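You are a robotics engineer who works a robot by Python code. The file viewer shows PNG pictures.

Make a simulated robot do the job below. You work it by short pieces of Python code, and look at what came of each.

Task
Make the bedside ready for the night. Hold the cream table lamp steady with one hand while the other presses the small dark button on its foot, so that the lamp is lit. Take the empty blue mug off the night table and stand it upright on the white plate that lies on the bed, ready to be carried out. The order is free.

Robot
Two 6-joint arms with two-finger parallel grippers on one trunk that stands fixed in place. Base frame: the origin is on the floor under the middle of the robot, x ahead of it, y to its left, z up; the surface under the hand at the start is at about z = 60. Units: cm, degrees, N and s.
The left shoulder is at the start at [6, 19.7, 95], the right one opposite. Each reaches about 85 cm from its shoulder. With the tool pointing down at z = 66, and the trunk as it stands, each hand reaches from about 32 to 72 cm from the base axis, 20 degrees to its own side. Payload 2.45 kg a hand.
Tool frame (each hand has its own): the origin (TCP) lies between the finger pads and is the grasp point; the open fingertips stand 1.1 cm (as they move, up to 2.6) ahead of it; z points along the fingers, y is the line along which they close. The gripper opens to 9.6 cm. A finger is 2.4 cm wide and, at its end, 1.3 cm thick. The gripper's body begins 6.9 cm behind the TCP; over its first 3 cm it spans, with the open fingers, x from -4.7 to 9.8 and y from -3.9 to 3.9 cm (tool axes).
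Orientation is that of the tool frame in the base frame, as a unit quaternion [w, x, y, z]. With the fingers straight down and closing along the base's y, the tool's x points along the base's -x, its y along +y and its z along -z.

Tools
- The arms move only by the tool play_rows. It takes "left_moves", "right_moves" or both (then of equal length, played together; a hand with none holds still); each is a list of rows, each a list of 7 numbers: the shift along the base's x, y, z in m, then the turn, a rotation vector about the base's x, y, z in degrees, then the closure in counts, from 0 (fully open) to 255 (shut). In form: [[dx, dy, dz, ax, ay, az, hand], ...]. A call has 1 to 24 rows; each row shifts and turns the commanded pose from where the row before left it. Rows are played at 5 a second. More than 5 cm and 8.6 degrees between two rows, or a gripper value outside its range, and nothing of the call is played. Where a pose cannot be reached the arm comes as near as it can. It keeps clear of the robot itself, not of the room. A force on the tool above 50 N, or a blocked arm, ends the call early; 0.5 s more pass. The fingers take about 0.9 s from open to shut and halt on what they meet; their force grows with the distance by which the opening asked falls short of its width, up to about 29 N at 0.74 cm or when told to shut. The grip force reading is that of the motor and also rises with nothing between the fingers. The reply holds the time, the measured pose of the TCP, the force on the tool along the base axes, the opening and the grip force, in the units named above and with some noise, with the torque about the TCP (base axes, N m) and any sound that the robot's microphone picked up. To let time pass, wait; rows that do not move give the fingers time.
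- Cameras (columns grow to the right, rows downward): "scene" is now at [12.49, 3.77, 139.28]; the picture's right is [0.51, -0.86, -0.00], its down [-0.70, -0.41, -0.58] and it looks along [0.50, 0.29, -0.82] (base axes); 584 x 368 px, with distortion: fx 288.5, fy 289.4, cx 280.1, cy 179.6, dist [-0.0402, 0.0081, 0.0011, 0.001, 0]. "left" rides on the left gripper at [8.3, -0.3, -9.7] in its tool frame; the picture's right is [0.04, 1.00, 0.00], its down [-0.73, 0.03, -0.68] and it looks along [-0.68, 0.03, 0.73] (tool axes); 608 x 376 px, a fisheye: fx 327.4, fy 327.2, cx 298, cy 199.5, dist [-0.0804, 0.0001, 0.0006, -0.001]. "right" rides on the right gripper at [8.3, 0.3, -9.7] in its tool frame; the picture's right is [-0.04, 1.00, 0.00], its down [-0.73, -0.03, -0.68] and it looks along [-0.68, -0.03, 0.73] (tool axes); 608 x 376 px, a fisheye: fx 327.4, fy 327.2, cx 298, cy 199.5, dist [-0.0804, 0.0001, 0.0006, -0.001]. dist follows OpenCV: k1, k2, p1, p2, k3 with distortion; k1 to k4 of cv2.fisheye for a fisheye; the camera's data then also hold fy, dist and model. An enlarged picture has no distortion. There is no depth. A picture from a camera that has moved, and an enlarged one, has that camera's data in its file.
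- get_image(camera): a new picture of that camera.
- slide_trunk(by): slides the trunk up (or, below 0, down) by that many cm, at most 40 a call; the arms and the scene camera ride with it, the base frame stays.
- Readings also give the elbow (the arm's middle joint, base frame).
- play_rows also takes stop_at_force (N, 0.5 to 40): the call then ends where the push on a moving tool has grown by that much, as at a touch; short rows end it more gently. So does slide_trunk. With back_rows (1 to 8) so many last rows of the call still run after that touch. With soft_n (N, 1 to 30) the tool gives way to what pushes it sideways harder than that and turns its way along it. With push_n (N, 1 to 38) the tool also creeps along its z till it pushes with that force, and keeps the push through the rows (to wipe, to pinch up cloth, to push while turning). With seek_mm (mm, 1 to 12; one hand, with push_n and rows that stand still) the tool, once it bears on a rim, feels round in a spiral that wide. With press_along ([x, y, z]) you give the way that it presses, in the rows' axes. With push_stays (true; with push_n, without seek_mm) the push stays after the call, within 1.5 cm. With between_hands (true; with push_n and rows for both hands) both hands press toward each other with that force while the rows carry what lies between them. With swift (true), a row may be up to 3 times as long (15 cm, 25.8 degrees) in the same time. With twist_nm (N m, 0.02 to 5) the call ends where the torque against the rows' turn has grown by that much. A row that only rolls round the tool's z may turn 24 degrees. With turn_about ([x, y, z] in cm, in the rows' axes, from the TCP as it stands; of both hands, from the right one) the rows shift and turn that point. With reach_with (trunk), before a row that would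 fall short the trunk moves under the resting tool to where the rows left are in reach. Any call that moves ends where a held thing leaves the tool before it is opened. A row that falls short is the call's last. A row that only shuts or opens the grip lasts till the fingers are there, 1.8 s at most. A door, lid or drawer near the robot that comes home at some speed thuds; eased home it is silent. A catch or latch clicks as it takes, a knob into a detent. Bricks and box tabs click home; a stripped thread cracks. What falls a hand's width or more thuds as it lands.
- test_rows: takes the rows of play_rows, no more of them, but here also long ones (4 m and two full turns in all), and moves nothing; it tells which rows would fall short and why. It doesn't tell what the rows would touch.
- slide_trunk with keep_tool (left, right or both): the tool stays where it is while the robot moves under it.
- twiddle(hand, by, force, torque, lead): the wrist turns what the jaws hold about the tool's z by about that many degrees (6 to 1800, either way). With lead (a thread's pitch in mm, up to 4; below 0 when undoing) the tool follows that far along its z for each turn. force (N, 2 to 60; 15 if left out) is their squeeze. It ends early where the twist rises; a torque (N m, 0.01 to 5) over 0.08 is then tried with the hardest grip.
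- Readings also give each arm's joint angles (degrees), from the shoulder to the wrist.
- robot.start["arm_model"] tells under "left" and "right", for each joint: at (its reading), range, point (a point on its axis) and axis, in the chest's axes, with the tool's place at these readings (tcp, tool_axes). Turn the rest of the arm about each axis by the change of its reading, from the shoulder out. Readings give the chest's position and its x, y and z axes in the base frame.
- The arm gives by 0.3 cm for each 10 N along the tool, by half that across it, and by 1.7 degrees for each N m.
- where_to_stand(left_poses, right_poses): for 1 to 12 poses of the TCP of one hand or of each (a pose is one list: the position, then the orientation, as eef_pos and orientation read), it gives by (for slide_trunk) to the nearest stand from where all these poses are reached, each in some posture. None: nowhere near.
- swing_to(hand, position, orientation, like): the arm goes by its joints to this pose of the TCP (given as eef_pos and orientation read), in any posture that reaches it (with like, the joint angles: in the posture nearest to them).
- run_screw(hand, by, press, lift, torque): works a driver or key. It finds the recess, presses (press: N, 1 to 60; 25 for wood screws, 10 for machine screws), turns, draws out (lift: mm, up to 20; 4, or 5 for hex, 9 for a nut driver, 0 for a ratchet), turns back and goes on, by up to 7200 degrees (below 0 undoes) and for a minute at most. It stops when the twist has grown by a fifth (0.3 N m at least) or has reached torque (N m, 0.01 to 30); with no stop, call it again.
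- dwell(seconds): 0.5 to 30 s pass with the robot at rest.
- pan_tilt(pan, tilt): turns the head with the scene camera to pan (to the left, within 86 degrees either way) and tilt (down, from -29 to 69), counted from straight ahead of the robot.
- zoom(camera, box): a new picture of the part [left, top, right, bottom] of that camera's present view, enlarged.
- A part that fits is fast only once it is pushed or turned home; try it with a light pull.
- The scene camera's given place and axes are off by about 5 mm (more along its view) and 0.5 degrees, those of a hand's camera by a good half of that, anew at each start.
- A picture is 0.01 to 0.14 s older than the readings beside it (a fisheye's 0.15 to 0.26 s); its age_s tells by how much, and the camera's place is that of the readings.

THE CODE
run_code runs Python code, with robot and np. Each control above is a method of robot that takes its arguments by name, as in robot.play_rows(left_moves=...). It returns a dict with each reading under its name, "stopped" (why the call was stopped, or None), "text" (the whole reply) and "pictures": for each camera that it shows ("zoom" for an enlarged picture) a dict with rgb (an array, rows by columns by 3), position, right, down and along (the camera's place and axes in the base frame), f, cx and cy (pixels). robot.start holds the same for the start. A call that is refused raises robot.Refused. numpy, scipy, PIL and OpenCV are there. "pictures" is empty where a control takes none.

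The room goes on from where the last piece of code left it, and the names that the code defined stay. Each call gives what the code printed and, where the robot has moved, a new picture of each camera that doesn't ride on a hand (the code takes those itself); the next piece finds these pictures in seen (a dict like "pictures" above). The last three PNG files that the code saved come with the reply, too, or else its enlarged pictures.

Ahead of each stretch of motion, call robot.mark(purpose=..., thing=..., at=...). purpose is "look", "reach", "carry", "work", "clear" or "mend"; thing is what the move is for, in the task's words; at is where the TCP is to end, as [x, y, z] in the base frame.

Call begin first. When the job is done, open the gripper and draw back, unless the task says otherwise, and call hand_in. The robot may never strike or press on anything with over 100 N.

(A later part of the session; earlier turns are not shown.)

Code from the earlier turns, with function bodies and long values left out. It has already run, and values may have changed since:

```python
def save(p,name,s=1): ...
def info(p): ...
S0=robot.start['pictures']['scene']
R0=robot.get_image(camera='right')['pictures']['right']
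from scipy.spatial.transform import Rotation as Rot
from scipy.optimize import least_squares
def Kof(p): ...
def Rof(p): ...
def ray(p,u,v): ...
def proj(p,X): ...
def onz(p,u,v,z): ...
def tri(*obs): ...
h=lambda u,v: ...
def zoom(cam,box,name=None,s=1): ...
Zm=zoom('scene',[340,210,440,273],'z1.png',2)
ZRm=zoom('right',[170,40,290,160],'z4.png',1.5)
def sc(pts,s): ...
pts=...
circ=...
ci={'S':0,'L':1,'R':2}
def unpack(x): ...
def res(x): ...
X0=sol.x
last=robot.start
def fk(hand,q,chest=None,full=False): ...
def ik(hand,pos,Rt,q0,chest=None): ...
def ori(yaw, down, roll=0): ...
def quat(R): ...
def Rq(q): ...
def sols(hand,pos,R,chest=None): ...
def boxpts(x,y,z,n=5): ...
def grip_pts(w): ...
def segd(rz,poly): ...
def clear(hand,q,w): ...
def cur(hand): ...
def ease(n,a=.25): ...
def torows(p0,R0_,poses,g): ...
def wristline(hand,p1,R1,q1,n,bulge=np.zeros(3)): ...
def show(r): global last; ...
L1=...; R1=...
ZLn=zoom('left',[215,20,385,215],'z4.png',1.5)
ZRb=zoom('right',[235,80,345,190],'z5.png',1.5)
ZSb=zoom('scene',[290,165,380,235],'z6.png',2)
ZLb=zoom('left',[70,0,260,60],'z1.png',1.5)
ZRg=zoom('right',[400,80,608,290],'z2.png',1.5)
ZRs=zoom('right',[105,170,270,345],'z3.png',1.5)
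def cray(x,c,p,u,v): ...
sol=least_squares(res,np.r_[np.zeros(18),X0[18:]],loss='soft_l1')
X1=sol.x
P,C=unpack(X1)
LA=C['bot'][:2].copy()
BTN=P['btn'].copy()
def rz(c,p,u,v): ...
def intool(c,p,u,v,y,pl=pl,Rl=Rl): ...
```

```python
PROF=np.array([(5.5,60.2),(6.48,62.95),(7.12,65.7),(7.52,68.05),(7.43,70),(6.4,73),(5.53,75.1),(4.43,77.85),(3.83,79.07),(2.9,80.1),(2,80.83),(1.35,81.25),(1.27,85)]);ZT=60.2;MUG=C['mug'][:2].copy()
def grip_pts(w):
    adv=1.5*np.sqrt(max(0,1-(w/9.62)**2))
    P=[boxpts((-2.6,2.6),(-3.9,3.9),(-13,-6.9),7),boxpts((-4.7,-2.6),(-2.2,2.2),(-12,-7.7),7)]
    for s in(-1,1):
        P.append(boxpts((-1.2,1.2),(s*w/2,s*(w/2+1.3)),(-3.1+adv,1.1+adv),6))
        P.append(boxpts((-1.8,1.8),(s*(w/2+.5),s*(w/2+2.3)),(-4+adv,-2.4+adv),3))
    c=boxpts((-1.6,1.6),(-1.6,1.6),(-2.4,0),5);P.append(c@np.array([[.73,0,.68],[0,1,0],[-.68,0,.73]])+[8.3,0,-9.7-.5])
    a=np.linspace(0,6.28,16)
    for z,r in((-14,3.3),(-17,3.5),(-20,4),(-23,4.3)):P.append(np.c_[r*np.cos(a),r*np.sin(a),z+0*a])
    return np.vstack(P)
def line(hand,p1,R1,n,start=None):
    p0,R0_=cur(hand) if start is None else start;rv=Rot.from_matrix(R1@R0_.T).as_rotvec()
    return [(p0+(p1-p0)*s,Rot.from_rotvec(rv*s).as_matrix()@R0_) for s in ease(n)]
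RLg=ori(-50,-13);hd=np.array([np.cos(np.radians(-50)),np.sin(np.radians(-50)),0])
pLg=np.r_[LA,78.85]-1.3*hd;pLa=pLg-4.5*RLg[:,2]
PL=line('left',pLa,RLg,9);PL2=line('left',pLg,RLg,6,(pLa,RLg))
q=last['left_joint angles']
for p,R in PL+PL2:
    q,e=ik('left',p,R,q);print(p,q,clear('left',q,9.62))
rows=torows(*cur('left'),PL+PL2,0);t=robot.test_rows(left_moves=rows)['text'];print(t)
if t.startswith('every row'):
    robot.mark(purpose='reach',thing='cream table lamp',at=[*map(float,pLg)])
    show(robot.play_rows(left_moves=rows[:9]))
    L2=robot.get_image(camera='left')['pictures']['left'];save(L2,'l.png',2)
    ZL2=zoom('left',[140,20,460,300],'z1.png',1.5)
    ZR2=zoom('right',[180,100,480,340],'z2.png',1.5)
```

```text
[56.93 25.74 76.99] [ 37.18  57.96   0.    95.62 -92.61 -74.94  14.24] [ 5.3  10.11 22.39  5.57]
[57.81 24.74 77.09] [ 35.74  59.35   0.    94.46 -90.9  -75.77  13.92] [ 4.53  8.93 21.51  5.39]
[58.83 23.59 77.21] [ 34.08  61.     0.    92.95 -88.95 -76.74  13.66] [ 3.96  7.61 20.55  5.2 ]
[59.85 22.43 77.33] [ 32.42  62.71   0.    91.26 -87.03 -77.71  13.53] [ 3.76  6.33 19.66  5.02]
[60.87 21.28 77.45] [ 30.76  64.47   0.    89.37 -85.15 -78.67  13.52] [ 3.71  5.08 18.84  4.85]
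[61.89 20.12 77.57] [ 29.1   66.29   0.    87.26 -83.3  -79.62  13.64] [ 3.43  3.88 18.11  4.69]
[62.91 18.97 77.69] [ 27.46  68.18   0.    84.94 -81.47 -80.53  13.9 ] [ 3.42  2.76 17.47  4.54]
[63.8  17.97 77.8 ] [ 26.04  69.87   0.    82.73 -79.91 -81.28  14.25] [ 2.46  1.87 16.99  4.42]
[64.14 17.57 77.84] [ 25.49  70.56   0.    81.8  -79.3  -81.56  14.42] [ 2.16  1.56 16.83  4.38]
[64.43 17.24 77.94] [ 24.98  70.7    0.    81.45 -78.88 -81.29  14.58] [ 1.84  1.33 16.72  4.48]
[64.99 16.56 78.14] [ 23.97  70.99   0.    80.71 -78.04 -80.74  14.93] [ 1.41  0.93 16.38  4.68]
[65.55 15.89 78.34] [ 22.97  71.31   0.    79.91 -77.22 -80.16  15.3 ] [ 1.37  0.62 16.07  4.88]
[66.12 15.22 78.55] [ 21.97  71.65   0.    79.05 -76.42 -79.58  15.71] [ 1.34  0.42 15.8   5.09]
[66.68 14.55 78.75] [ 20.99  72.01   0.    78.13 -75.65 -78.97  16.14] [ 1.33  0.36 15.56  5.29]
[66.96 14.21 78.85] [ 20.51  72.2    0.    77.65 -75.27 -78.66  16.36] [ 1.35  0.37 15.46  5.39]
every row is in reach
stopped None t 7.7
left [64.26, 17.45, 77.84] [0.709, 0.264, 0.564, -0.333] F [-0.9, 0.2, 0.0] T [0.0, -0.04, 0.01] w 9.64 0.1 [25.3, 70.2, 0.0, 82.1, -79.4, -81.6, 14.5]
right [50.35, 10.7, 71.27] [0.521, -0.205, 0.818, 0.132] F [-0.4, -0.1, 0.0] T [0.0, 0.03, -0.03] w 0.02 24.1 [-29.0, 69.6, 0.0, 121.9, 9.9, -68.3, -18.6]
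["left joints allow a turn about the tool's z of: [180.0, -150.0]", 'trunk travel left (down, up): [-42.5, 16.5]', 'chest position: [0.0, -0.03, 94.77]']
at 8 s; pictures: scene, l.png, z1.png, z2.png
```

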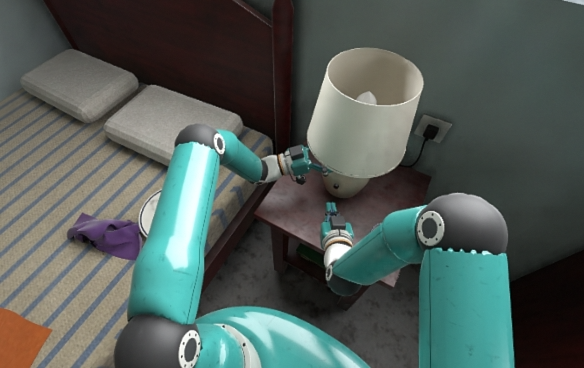

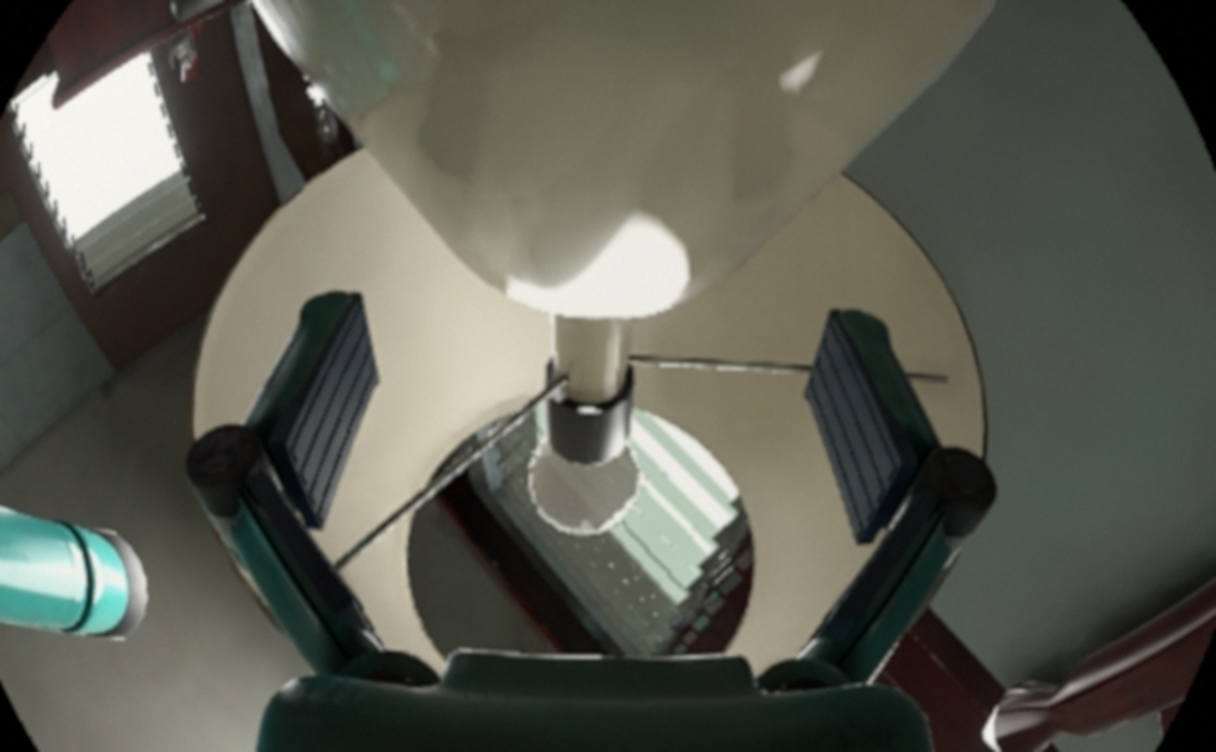

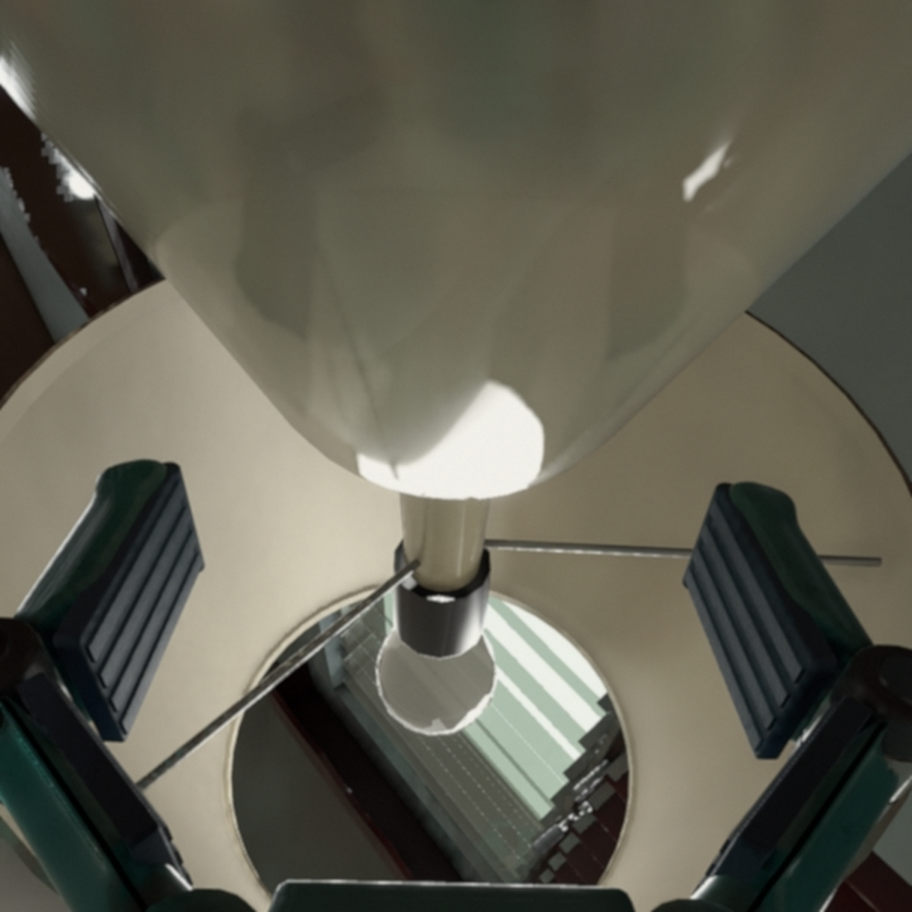

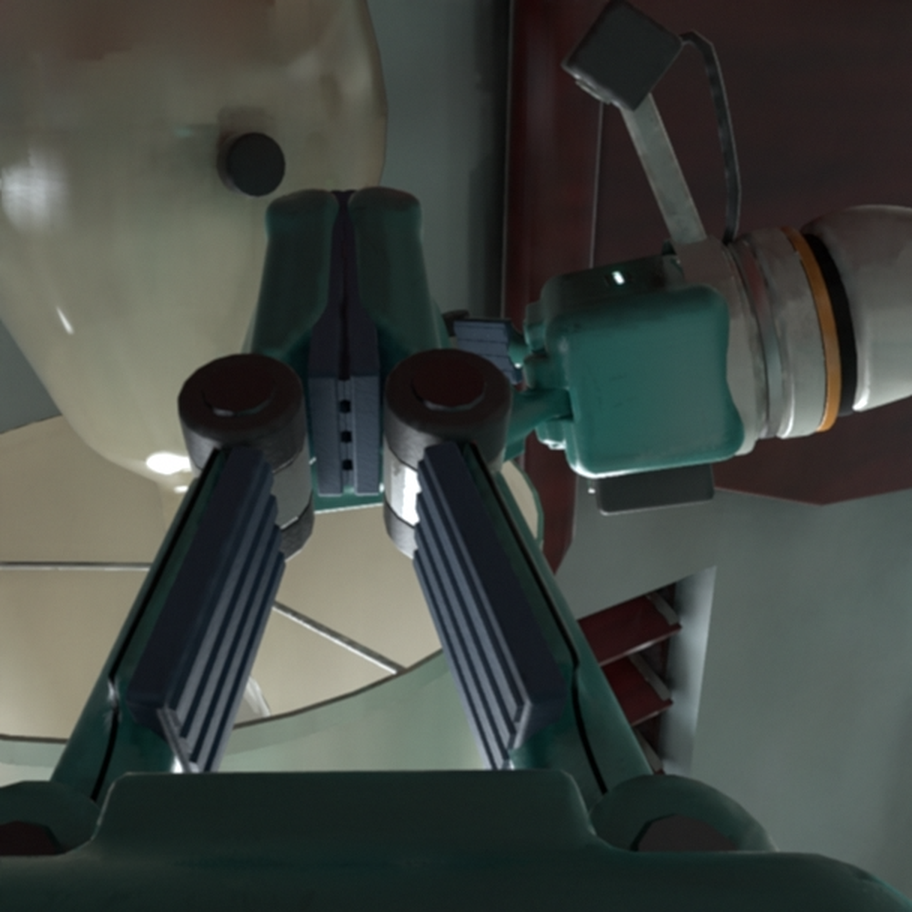

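```python
pl,Rl=cur('left')
for u,v in sc([(30,120),(165,280),(235,360),(295,430),(335,463),(400,505),(905,158),(747,311),(680,374),(610,438),(560,472),(490,505)],1.5): print((round(u*1.5),round(v*1.5)),np.array(rz('L',ZL2,u,v)))
for nm,u,v,y in [('Llow',179,466,-4.82),('Lup',204,567,-4.82),('Rlow',718,487,4.82),('Rup',683,582,4.82),('Lback up',122,738,-4.82),('Rback up',757,755,4.82)]:
    print(nm,intool('L',ZL2,(u+.5)/1.5-.5,(v+.5)/1.5-.5,y,pl,Rl))
for nm,u,v,y in [('cam front',562,66,1.2),('cam front near',569,63,-1.2),('box f',602,514,-1.7),('box b',714,503,-1.7)]:
    print(nm,intool('R',ZR2,u/1.5,v/1.5,y,pl,Rl))
print(Rl.T@(np.r_[LA,78]-pl))
```

```text
(30, 120) [-6.51 71.91]
(165, 280) [-5.46 74.73]
(235, 360) [-4.64 76.83]
(295, 430) [-3.71 79.21]
(335, 463) [-2.88 80.67]
(400, 505) [-1.23 82.74]
(905, 158) [ 6.57 71.66]
(747, 311) [ 5.5  74.61]
(680, 374) [ 4.83 76.4 ]
(610, 438) [ 3.9  78.77]
(560, 472) [ 2.97 80.47]
(490, 505) [ 1.31 82.5 ]
Llow [ 1.22 -4.82  0.81]
Lup [-1.13 -4.82  0.78]
Rlow [1.26 4.82 0.76]
Rup [-1.07  4.82  0.77]
Lback up [-0.67 -4.82 -3.62]
Rback up [-0.72  4.82 -3.57]
cam front [ 8.87  1.2  -9.63]
cam front near [ 8.8 -1.2 -9.7]
box f [-4.8  -1.7  -8.35]
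box b [ -4.91  -1.7  -11.67]
[1.09 0.01 5.41]
at 8 s; pictures: none, as the robot has not moved
```

```python
pLg=np.r_[LA,78.95]-0.8*hd
d=pLg-pLa;print(d)
d=pLg-pl
def shift(d,n,g,e=True):
    s=np.diff(np.r_[0,ease(n) if e else np.arange(1,n+1)/n]);return [[*map(float,np.array(d)*k/100),0,0,0,int(g)] for k in s]
robot.mark(purpose='reach',thing='cream table lamp',at=[*map(float,pLg)])
show(robot.play_rows(left_moves=shift(d,12,0),stop_at_force=2.0))
print(pLg)
ZL2=zoom('left',[140,20,460,300],'z1.png',1.5)
ZR2=zoom('right',[180,100,480,340],'z2.png',1.5)
```

```text
[ 3.14 -3.74  1.11]
stopped None t 10.3
left [67.23, 13.73, 78.96] [0.709, 0.264, 0.563, -0.332] F [-0.6, 0.4, 0.1] T [-0.03, 0.02, 0.0] w 9.64 0.1 [19.9, 71.9, 0.0, 77.9, -75.0, -78.5, 16.4]
right [50.34, 10.7, 71.28] [0.521, -0.205, 0.818, 0.132] F [-0.3, -0.1, -0.4] T [-0.01, -0.01, -0.05] w 0.02 23.4 [-29.0, 69.6, 0.0, 121.9, 9.9, -68.3, -18.6]
["left joints allow a turn about the tool's z of: [180.0, -150.0]", 'trunk travel left (down, up): [-42.5, 16.5]', 'chest position: [-0.02, -0.04, 94.78]']
[67.28 13.83 78.95]
at 10 s; pictures: scene, z1.png, z2.png
```

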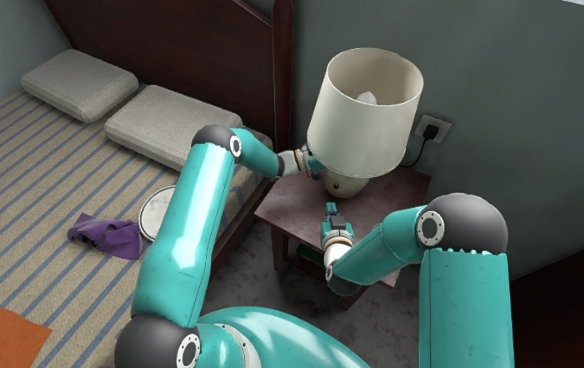

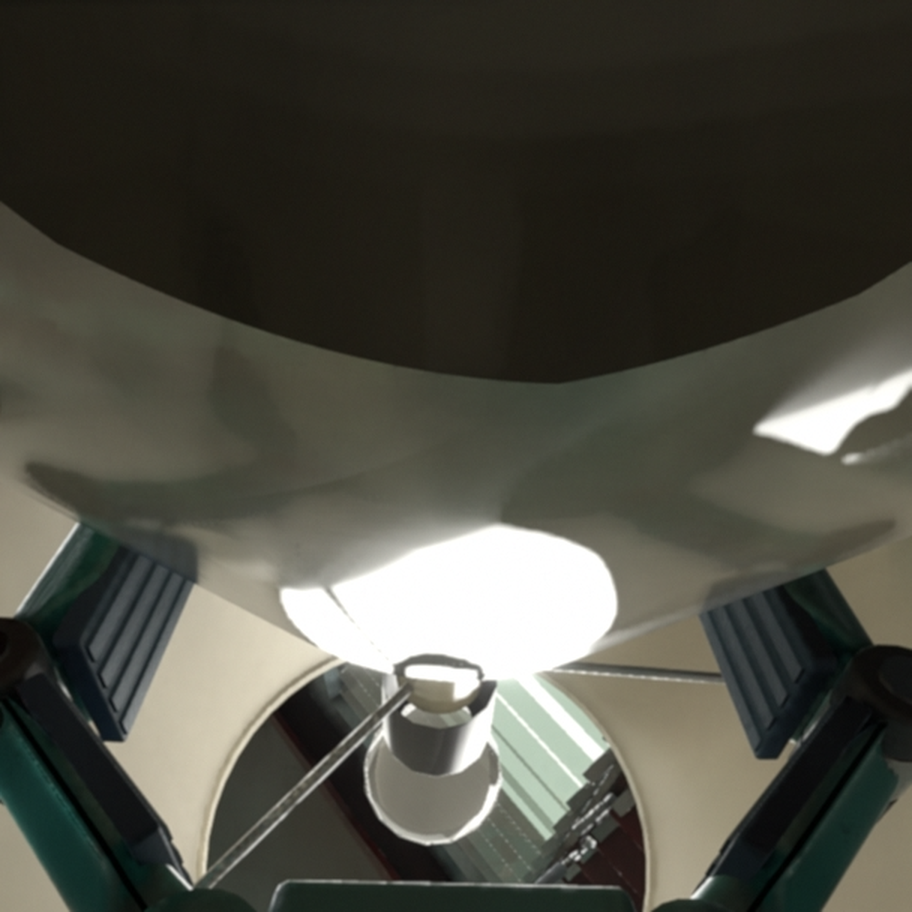

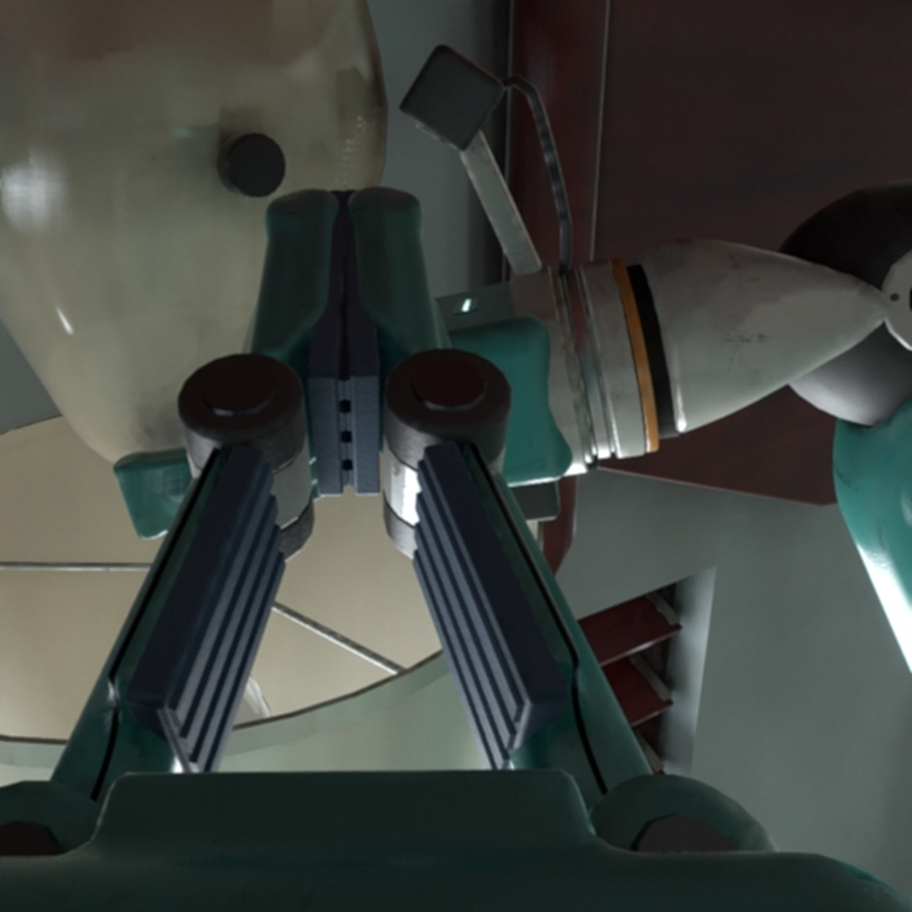

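```python
robot.mark(purpose='work',thing='cream table lamp',at=[*map(float,pLg)])
show(robot.play_rows(left_moves=[[0,0,0,0,0,0,22],[0,0,0,0,0,0,42],[0,0,0,0,0,0,42]]))
ZL3=zoom('left',[140,20,460,300],'z1.png',1.5)
ZR3=zoom('right',[180,100,480,340],'z2.png',1.5)
ZRb2=zoom('right',[235,80,345,190],'z5.png',1.5)
```

```text
stopped None t 11.7
left [67.3, 14.01, 78.99] [0.708, 0.263, 0.566, -0.331] F [0.7, 2.3, 0.3] T [-0.07, 0.2, -0.09] w 8.42 14.4 [20.0, 71.8, 0.0, 78.0, -74.8, -78.3, 16.4]
right [50.34, 10.72, 71.28] [0.521, -0.207, 0.818, 0.133] F [-0.5, 0.3, -1.0] T [0.0, 0.03, -0.01] w 0.02 23.6 [-29.0, 69.6, 0.0, 121.9, 9.9, -68.3, -18.6]
["left joints allow a turn about the tool's z of: [180.0, -150.0]", 'trunk travel left (down, up): [-42.5, 16.5]', 'chest position: [-0.01, -0.01, 94.78]']
at 12 s; pictures: scene, z1.png, z2.png, z5.png
```

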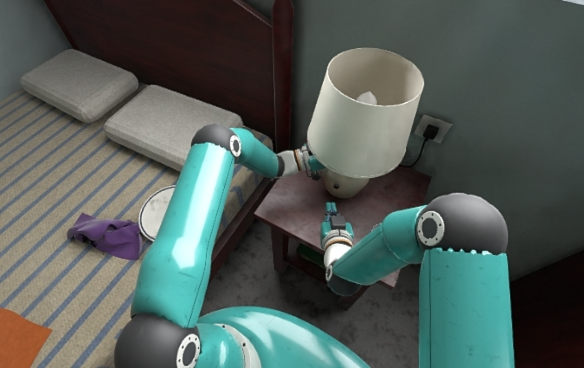

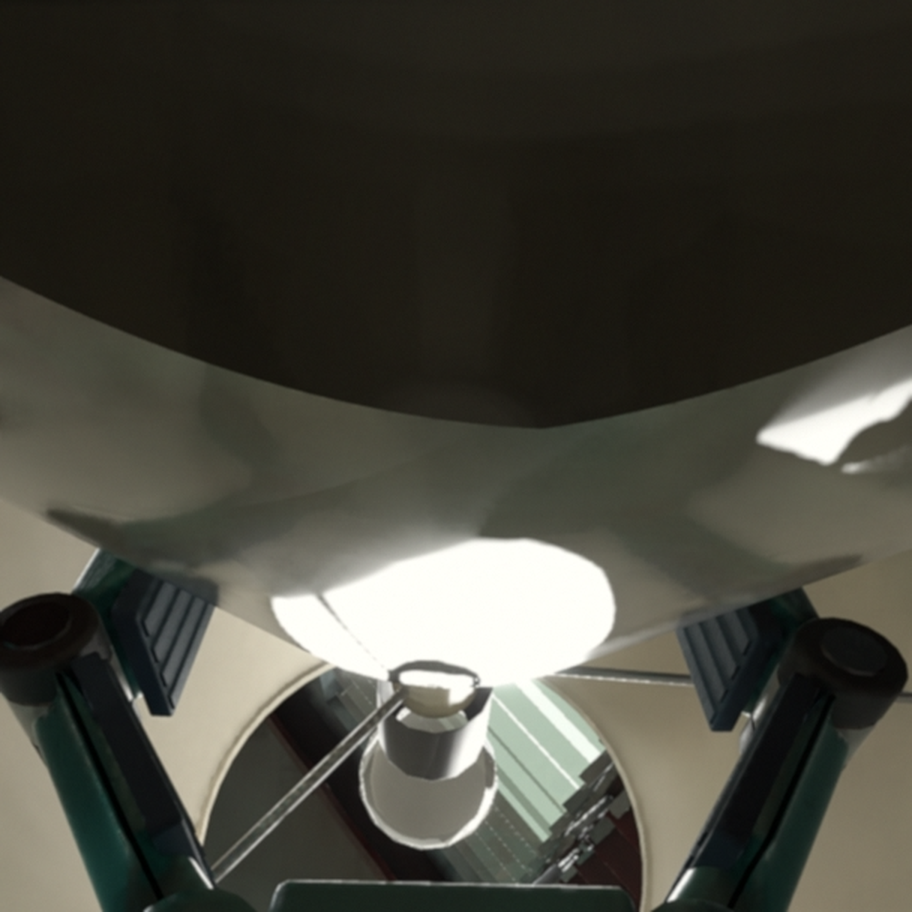

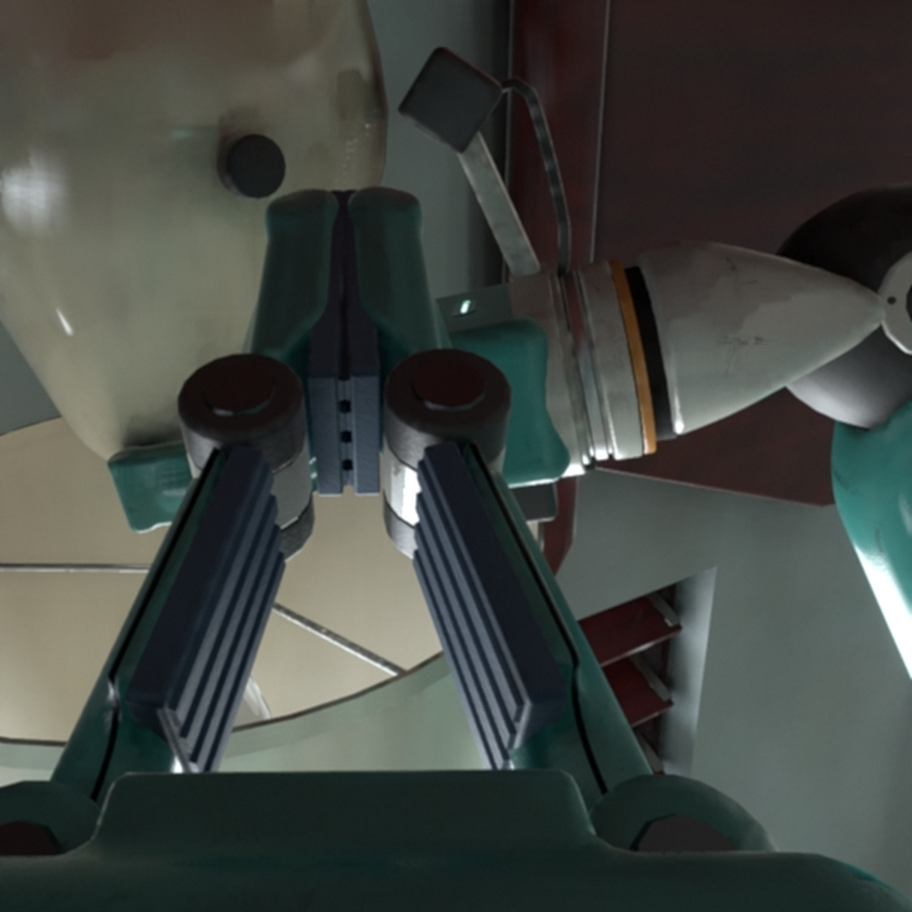

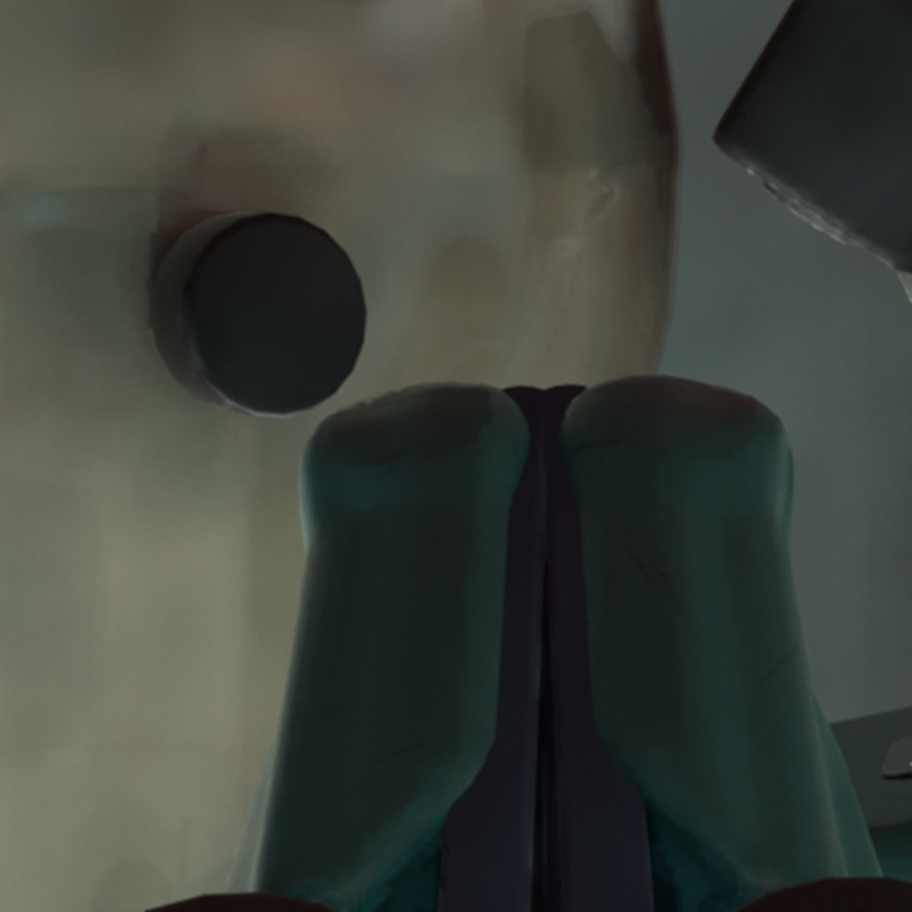

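```python
def ctri(*obs):
    A=np.zeros((3,3));b=np.zeros(3);rs=[cray(X1,*o) for o in obs]
    for o,d in rs:
        M=np.eye(3)-np.outer(d,d);A+=M;b+=M@o
    X=np.linalg.solve(A,b);return X,[round(float(np.linalg.norm(np.cross(X-o,d))),2) for o,d in rs]
pr,Rr=cur('right')
a,e=ctri(('L',ZLb,343/1.5,500/1.5),('S',ZSb,537/2,399/2));print('upper',Rr.T@(a-pr),e)
a,e=ctri(('L',ZLb,205/1.5,326/1.5),('R',ZRb,546/1.5,388/1.5));print('lower',Rr.T@(a-pr),e)
b,e=ctri(('R',ZRb,277/1.5,311/1.5),('L',ZLb,707/1.5,342/1.5),('S',ZSb,589/2,234/2));print(b,e,BTN)
TIP=np.array([-.9,-.7,2.45]);pRb=BTN-Rr@TIP;pRa=pRb-np.array([1.2,0,0]);print(pRb)
rows=shift(pRa-pr,6,255)
t=robot.test_rows(right_moves=rows+shift([2.2,0,0],4,255))['text'];print(t)
XL=grip_pts(8.4)@cur('left')[1].T+cur('left')[0];XR=grip_pts(0)@Rr.T+pRb+[.8,0,0]
print(np.linalg.norm(XL[:,None]-XR,axis=2).min(),clear('right',ik('right',pRb+[.8,0,0],Rr,last['right_joint angles'])[0],0))
if t.startswith('every row'):
    robot.mark(purpose='reach',thing='small dark button',at=[*map(float,pRa)])
    show(robot.play_rows(right_moves=rows))
    ZRb3=zoom('right',[235,100,345,210],'z5.png',1.5)
    ZSb3=zoom('scene',[290,165,380,235],'z6.png',2)
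```

```text
upper [-1.47  0.08  2.22] [0.01, 0.01]
lower [0.92 0.18 2.33] [0.02, 0.02]
[59.33 13.24 69.43] [0.02, 0.06, 0.06] [59.29 13.22 69.42]
[56.67 12.6  69.64]
every row is in reach
4.279924713392024 [5.43 0.01 5.33 3.96]
stopped None t 14.0
left [67.29, 14.02, 78.98] [0.709, 0.262, 0.565, -0.331] F [0.3, 3.0, 0.0] T [-0.11, 0.22, -0.01] w 8.42 13.8 [20.0, 71.7, 0.0, 78.2, -74.7, -78.3, 16.3]
right [55.46, 12.51, 69.85] [0.521, -0.207, 0.818, 0.133] F [-0.1, 1.5, -0.8] T [0.04, 0.0, -0.04] w 0.02 23.2 [-26.8, 73.2, 0.0, 109.0, 8.6, -59.2, -20.6]
["right joints allow a turn about the tool's z of: [190.0, -150.0]", 'trunk travel left (down, up): [-42.5, 16.5]', 'chest position: [0.0, -0.01, 94.78]']
at 14 s; pictures: scene, z5.png, z6.png
```

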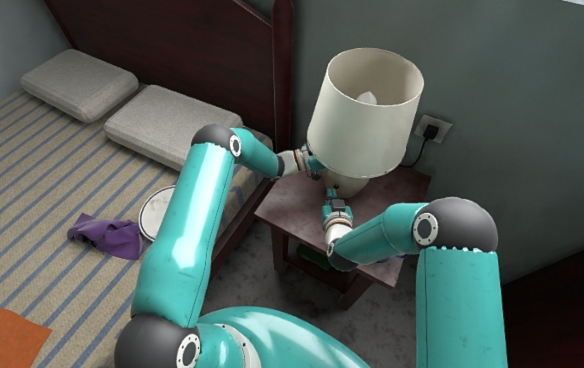

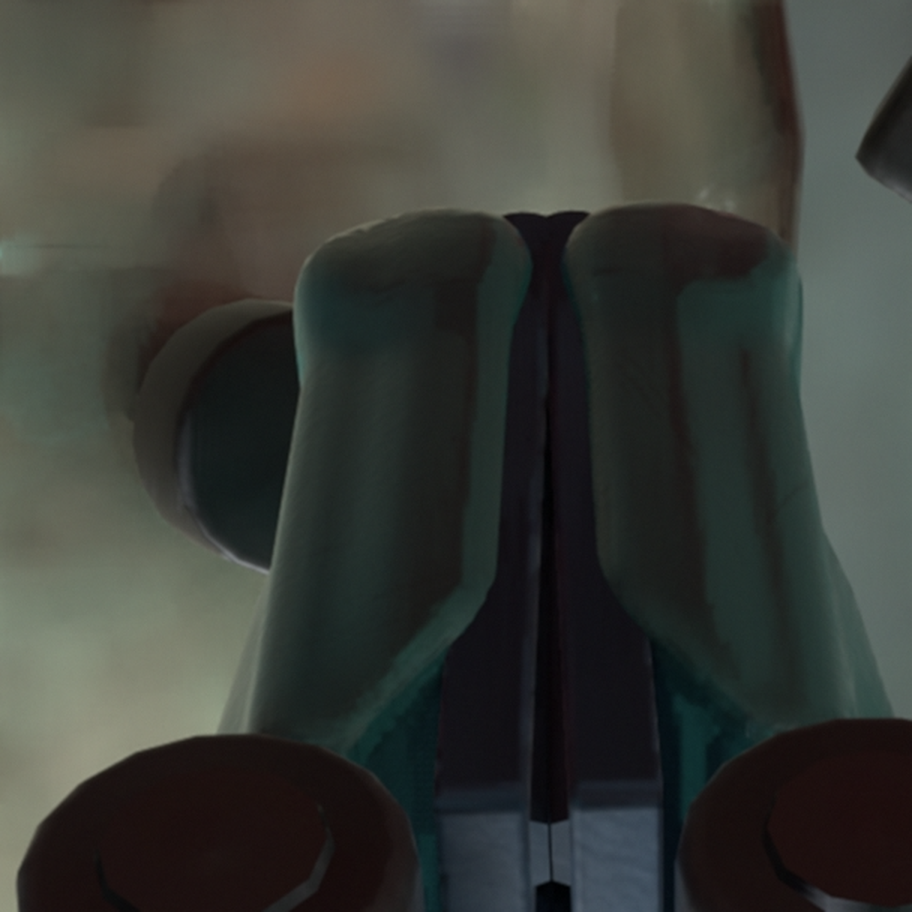

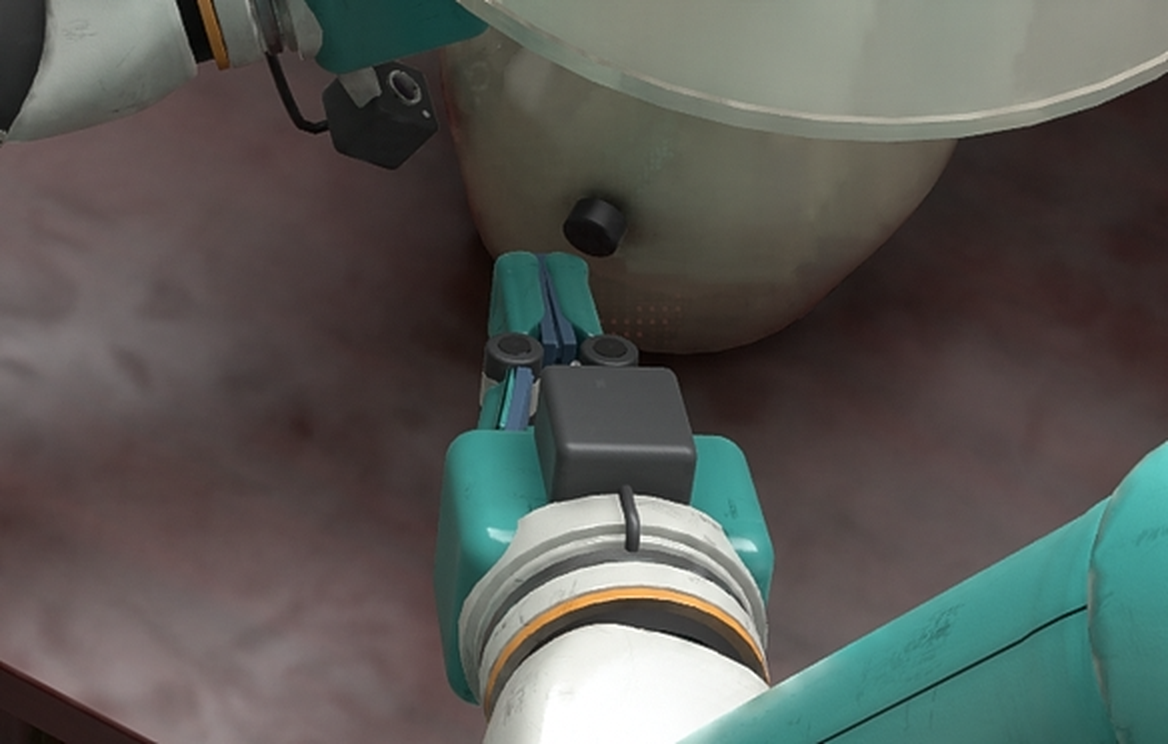

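```python
rows=shift([.75,.15,-.55],2,255,False)+shift([1.35,0,0],9,255,False)
robot.mark(purpose='work',thing='small dark button',at=[57.5,12.66,69.3])
show(robot.play_rows(right_moves=rows,stop_at_force=7))
ZRb3=zoom('right',[235,100,345,210],'z5.png',1.5)
ZSb3=zoom('scene',[290,165,380,235],'z6.png',2)
```

```text
stopped stopped in row 11 (right hand): the force on the tool changed by as much as was asked; the commanded pose now lies on the row's line, as far along as the tool got t 16.7
left [67.31, 14.03, 78.98] [0.708, 0.262, 0.565, -0.332] F [0.7, 0.9, 0.4] T [-0.03, 0.04, -0.07] w 8.42 13.9 [20.0, 71.8, 0.0, 78.0, -74.8, -78.3, 16.5]
right [56.79, 12.68, 69.3] [0.52, -0.207, 0.818, 0.133] F [-2.6, 0.4, -0.5] T [0.04, -0.01, 0.03] w 0.02 23.1 [-25.6, 74.4, 0.0, 105.6, 7.5, -57.0, -21.0]
["right joints allow a turn about the tool's z of: [190.0, -150.0]", 'trunk travel left (down, up): [-42.5, 16.5]', 'chest position: [-0.01, -0.02, 94.77]', 'heard: click', "stopped in row 11 (right hand): the force on the tool changed by as much as was asked; the commanded pose now lies on the row's line, as far along as the tool got"]
at 17 s; pictures: scene, z5.png, z6.png
```

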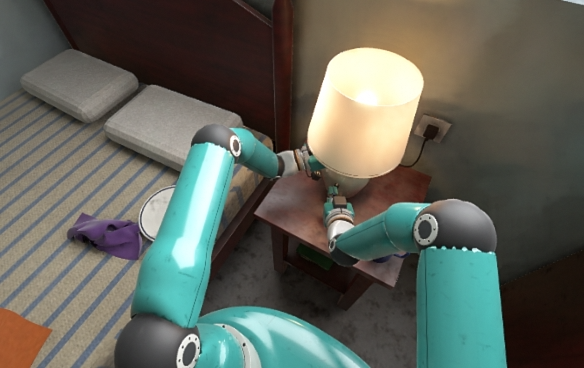

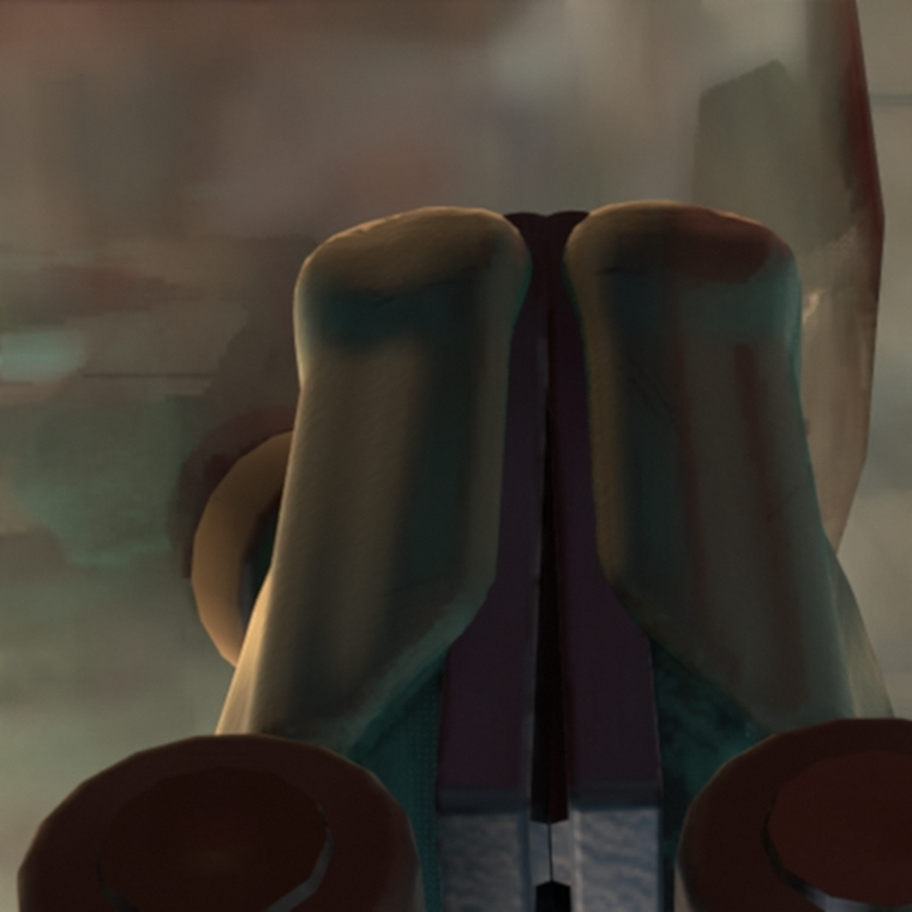

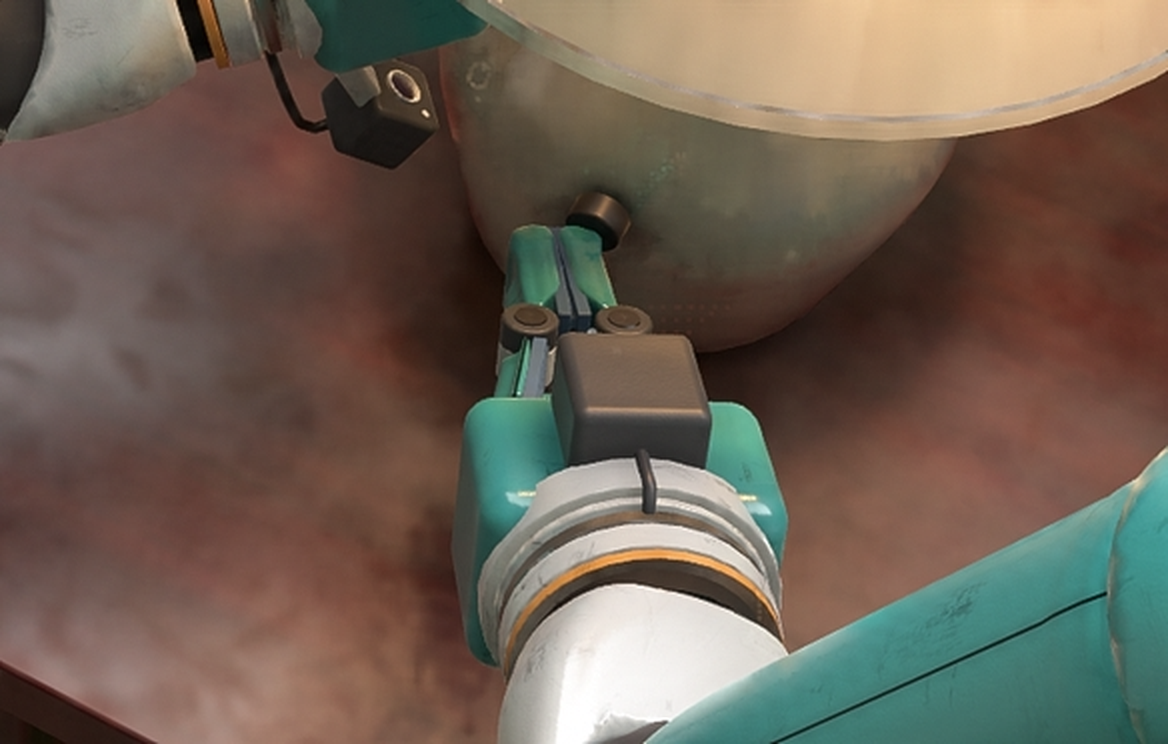

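```python
def conz(c,p,u,v,z):
    o,d=cray(X1,c,p,u,v);return o+d*(z-o[2])/d[2]
a=conz('R',R0,131,129,0);print('dresser',a,conz('R',R0,106,27,0),conz('S',S0,489,290,0))
o,d=cray(X1,'R',R0,30,334);print(o+d*(a[1]-o[1])/d[1])
print('handle',ctri(('S',Zm,808/2,497/2),('R',ZRm,160/1.5,575/1.5)),conz('R',ZRm,275/1.5,587/1.5,67.5),conz('R',ZRm,205/1.5,588/1.5,67.5))
def bez(hand,ctrl,R1,n,r0=0.,r1=1.,start=None,a=.25):
    p0,R0_=cur(hand) if start is None else start
    Pc=np.array([p0]+[np.array(c,float) for c in ctrl]);from math import comb
    t=np.linspace(0,1,400);m=len(Pc)-1;B=sum(comb(m,i)*((1-t)**(m-i)*t**i)[:,None]*Pc[i] for i in range(m+1))
    L=np.r_[0,np.cumsum(np.linalg.norm(np.diff(B,axis=0),axis=1))];L/=L[-1];rv=Rot.from_matrix(R1@R0_.T).as_rotvec();out=[]
    for s in ease(n,a):
        k=np.clip((s-r0)/(r1-r0),0,1);k=.6*k+.4*k*k*(3-2*k)
        out.append((np.array([np.interp(s,L,B[:,j]) for j in range(3)]),Rot.from_rotvec(rv*k).as_matrix()@R0_))
    return out
def check(hand,poses,w,q=None,pr=True):
    q=last[hand+'_joint angles'] if q is None else q;w=np.broadcast_to(w,len(poses))
    for (p,R),wi in zip(poses,w):
        q,e=ik(hand,p,R,q)
        if pr: print(p,q.round(0),round(e,2),clear(hand,q,wi))
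    return q
PRw=bez('right',[(47,9.5,69.5),(44,2,84),(47,-27,85)],ori(0,25),14)
gR=np.clip(255-(np.arange(14)-3)*30,0,255)
check('right',PRw,9.6*(1-gR/255));rowsR=torows(*cur('right'),PRw,gR);print(np.abs(np.array(rowsR)).max(0),robot.test_rows(right_moves=rowsR)['text'])
PLT=C['plate'][:2]
for dn in(35,45,90):
    print('mug',dn,sols('left',np.r_[MUG,66],ori(-50,dn)))
    for yaw in(0,20,45): print(' plate',yaw,sols('left',np.r_[PLT,59],ori(yaw,dn)))
```

```text
dresser [ 89.03 -64.17  -0.  ] [ 45.2  -63.95   0.  ] [ 89.28 -63.58   0.  ]
[ 90.27 -64.17  87.16]
handle (array([ 51.94, -11.48,  66.99]), [0.04, 0.04]) [51.93 -9.28 67.5 ] [ 51.91 -10.52  67.5 ]
[55.91 12.38 69.36] [-26.  74.   0. 107.   8. -59. -21.] 0.0 [6.36 1.31 5.48 3.7 ]
[53.6  11.34 69.92] [-27.  73.   0. 113.  10. -63. -20.] 0.0 [7.57 3.75 5.61 4.27]
[50.87  9.38 71.56] [-28.  69.   0. 122.  12. -69. -18.] 0.0 [9.65 7.03 6.03 5.9 ]
[48.75  6.65 73.87] [-29.  65.   0. 130.  15. -73. -17.] 0.0 [ 9.57 10.53  6.13  8.22]
[47.38  3.49 76.21] [-28.  59.   0. 138.  16. -76. -16.] 0.0 [ 9.15 13.58  5.68 10.56]
[46.55  0.   78.35] [-26.  54.   0. 144.  17. -78. -16.] 0.0 [ 9.69 16.24  6.87 12.69]
[46.09 -3.71 80.18] [-23.  49.   0. 147.  17. -77. -17.] 0.78 [10.44 18.11  8.56 14.41]
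[45.9  -7.59 81.69] [-18.  44.   0. 147.  17. -72. -19.] 2.59 [10.82 19.16  9.84 15.89]
[ 45.91 -11.59  82.89] [-12.  38.   0. 147.  15. -67. -22.] 3.8 [12.45 21.14 11.1  17.35]
[ 46.07 -15.66  83.79] [ -5.  32.   0. 147.  10. -61. -23.] 4.37 [15.35 24.11 12.37 18.58]
[ 46.34 -19.77  84.43] [  4.  27.   0. 147.   2. -57. -22.] 4.25 [19.1  27.78 14.46 19.36]
[ 46.66 -23.49  84.81] [ 12.  23.   0. 147.  -5. -54. -21.] 3.57 [22.69 31.24 16.82 19.65]
[ 46.91 -26.08  84.96] [ 17.  22.   0. 147. -10. -53. -19.] 2.81 [25.24 33.71 18.63 19.67]
[ 47. -27.  85.] [ 19.  21.   0. 147. -12. -53. -19.] 2.49 [26.13 34.55 19.26 19.65]
[  0.03   0.04   0.02   0.01   0.01   2.96 255.  ] right hand would fall short: row 7, 8, 9, 10, 11, 12, 13, 14 (row 7: joint 3 at its end (1 is at the shoulder); short by 1.7 cm and 1.0 degrees; the last pose is in reach with the trunk moved by -15.0 cm; with reach_with the robot looks for a place from which the rows are in reach)
mug 35 [array([ -6.96,  66.98,   0.  , 115.39, -28.48, -43.12, -21.31]), array([ -6.95,  66.97,   0.  , 115.4 , 151.49,  43.11, 158.71])]
 plate 0 [array([ 78.82,  56.35,   0.  ,  97.17, -84.42, -50.24,   7.76]), array([  78.83,   56.35,    0.  ,   97.06,   95.38,   50.23, -172.  ])]
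 plate 20 [array([ 75.68,  55.23,   0.  , 109.88, -51.58, -53.74,  -8.12]), array([ 75.69,  55.23,   0.  , 109.89, 128.4 ,  53.73, 171.9 ])]
 plate 45 [array([ 66.62,  56.74,   0.  , 118.72, -15.09, -65.71, -13.72])]
mug 45 [array([-11.01,  63.76,   0.  , 113.34, -21.07, -29.06, -22.74]), array([-11.01,  63.76,   0.  , 113.35, 158.9 ,  29.05, 157.29])]
 plate 0 [array([ 75.49,  52.01,   0.  ,  99.5 , -85.84, -38.69,  12.2 ]), array([  75.49,   52.01,    0.  ,   99.5 ,   94.13,   38.68, -167.77])]
 plate 20 [array([ 72.42,  50.72,   0.  , 110.48, -49.03, -40.58,  -5.96])]
 plate 45 [array([ 64.52,  51.54,   0.  , 118.1 , -10.82, -50.27, -14.  ])]
mug 90 [array([-24.01,  70.22,   0.  ,  79.03, -27.52,  42.63,  -3.65])]
 plate 0 [array([ 57.01,  49.34,   0.  ,  88.06, -23.82,  27.62, -37.26]), array([ 57.01,  49.35,   0.  ,  88.07, 156.21, -27.62, 142.71])]
 plate 20 [array([ 57.01,  49.34,   0.  ,  88.07, -23.82,  27.62, -17.25]), array([ 57.02,  49.34,   0.  ,  88.07, 156.21, -27.62, 162.71])]
 plate 45 [array([ 57.01,  49.34,   0.  ,  88.08, -23.83,  27.61,   7.75]), array([  56.97,   49.33,    0.  ,   88.15,  155.97,  -27.56, -172.  ])]
at 17 s; pictures: scene
```

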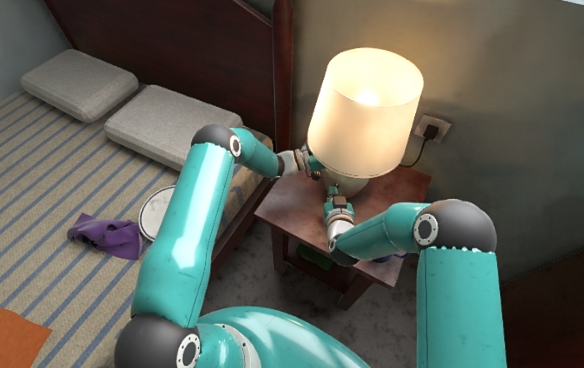

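```python
PRw=bez('right',[(48,9.5,69.5),(45,1,81),(54,-28,81)],ori(15,37),14,r0=.05,r1=.7)
check('right',PRw,9.6*(1-gR/255));rowsR=torows(*cur('right'),PRw,gR);t=robot.test_rows(right_moves=rowsR)['text'];print(t)
q=last['right_joint angles'];cm=[]
for (p,R),g in zip(PRw,gR):
    q,e=ik('right',p,R,q);cm.append(clear('right',q,9.6*(1-g/255)))
cm=np.min(cm,axis=0)
if t.startswith('every row') and cm[0]>3 and cm[2]>3 and cm[3]>3:
    robot.mark(purpose='clear',thing='small dark button',at=[54,-28,81])
    show(robot.play_rows(right_moves=rowsR))
    Zm2=zoom('scene',[340,210,440,273],'z1.png',2)
```

```text
[55.94 12.35 69.36] [-26.  74.   0. 107.   7. -58. -21.] 0.0 [6.34 1.28 5.39 3.7 ]
[53.74 11.19 69.87] [-26.  72.   0. 113.   8. -62. -20.] 0.0 [7.46 3.63 5.28 4.29]
[51.26  8.91 71.31] [-26.  68.   0. 122.   9. -66. -19.] 0.0 [9.28 6.72 5.26 6.02]
[49.56  5.76 73.26] [-25.  63.   0. 130.  11. -67. -19.] 0.0 [9.78 9.89 4.84 8.39]
[48.75  2.22 75.13] [-23.  57.   0. 136.  11. -66. -20.] 0.0 [ 9.66 12.54  3.87 10.73]
[48.55 -1.53 76.74] [-19.  50.   0. 140.  10. -63. -21.] 0.0 [ 9.98 14.84  5.05 12.84]
[48.78 -5.4  78.05] [-14.  44.   0. 142.   9. -58. -23.] 0.0 [11.02 17.11  6.34 14.64]
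[49.31 -9.32 79.08] [ -8.  38.   0. 143.   6. -53. -24.] 0.0 [12.62 19.42  7.4  16.11]
[ 50.06 -13.26  79.86] [ -2.  34.   0. 142.   3. -47. -26.] 0.0 [14.64 21.83  8.24 17.25]
[ 50.96 -17.21  80.41] [  5.  30.   0. 140.  -5. -41. -24.] 0.0 [16.96 24.36  9.62 17.89]
[ 51.99 -21.15  80.77] [ 12.  28.   0. 137. -14. -36. -21.] 0.0 [19.52 27.01 11.74 18.25]
[ 53.   -24.69  80.95] [ 17.  27.   0. 133. -24. -32. -15.] 0.0 [21.98 29.5  14.07 18.42]
[ 53.73 -27.13  81.  ] [ 20.  27.   0. 130. -32. -29. -10.] 0.0 [23.9  31.42 15.97 18.47]
[ 54. -28.  81.] [ 22.  27.   0. 129. -35. -28.  -8.] 0.0 [24.6  32.09 16.67 18.47]
every row is in reach
stopped None t 20.0
left [67.29, 14.04, 78.99] [0.708, 0.262, 0.566, -0.332] F [0.8, 2.5, -0.1] T [0.02, 0.05, -0.15] w 8.42 13.5 [20.0, 71.7, 0.0, 78.2, -74.6, -78.3, 16.4]
right [54.11, -28.19, 80.87] [0.444, -0.116, 0.887, 0.056] F [0.7, 0.2, 0.1] T [-0.01, -0.03, 0.0] w 9.59 0.1 [21.7, 26.6, 0.0, 128.7, -34.4, -28.7, -8.0]
["right joints allow a turn about the tool's z of: [180.0, -160.0]", 'trunk travel left (down, up): [-42.5, 16.5]', 'chest position: [-0.01, -0.03, 94.77]']
at 20 s; pictures: scene, z1.png
```

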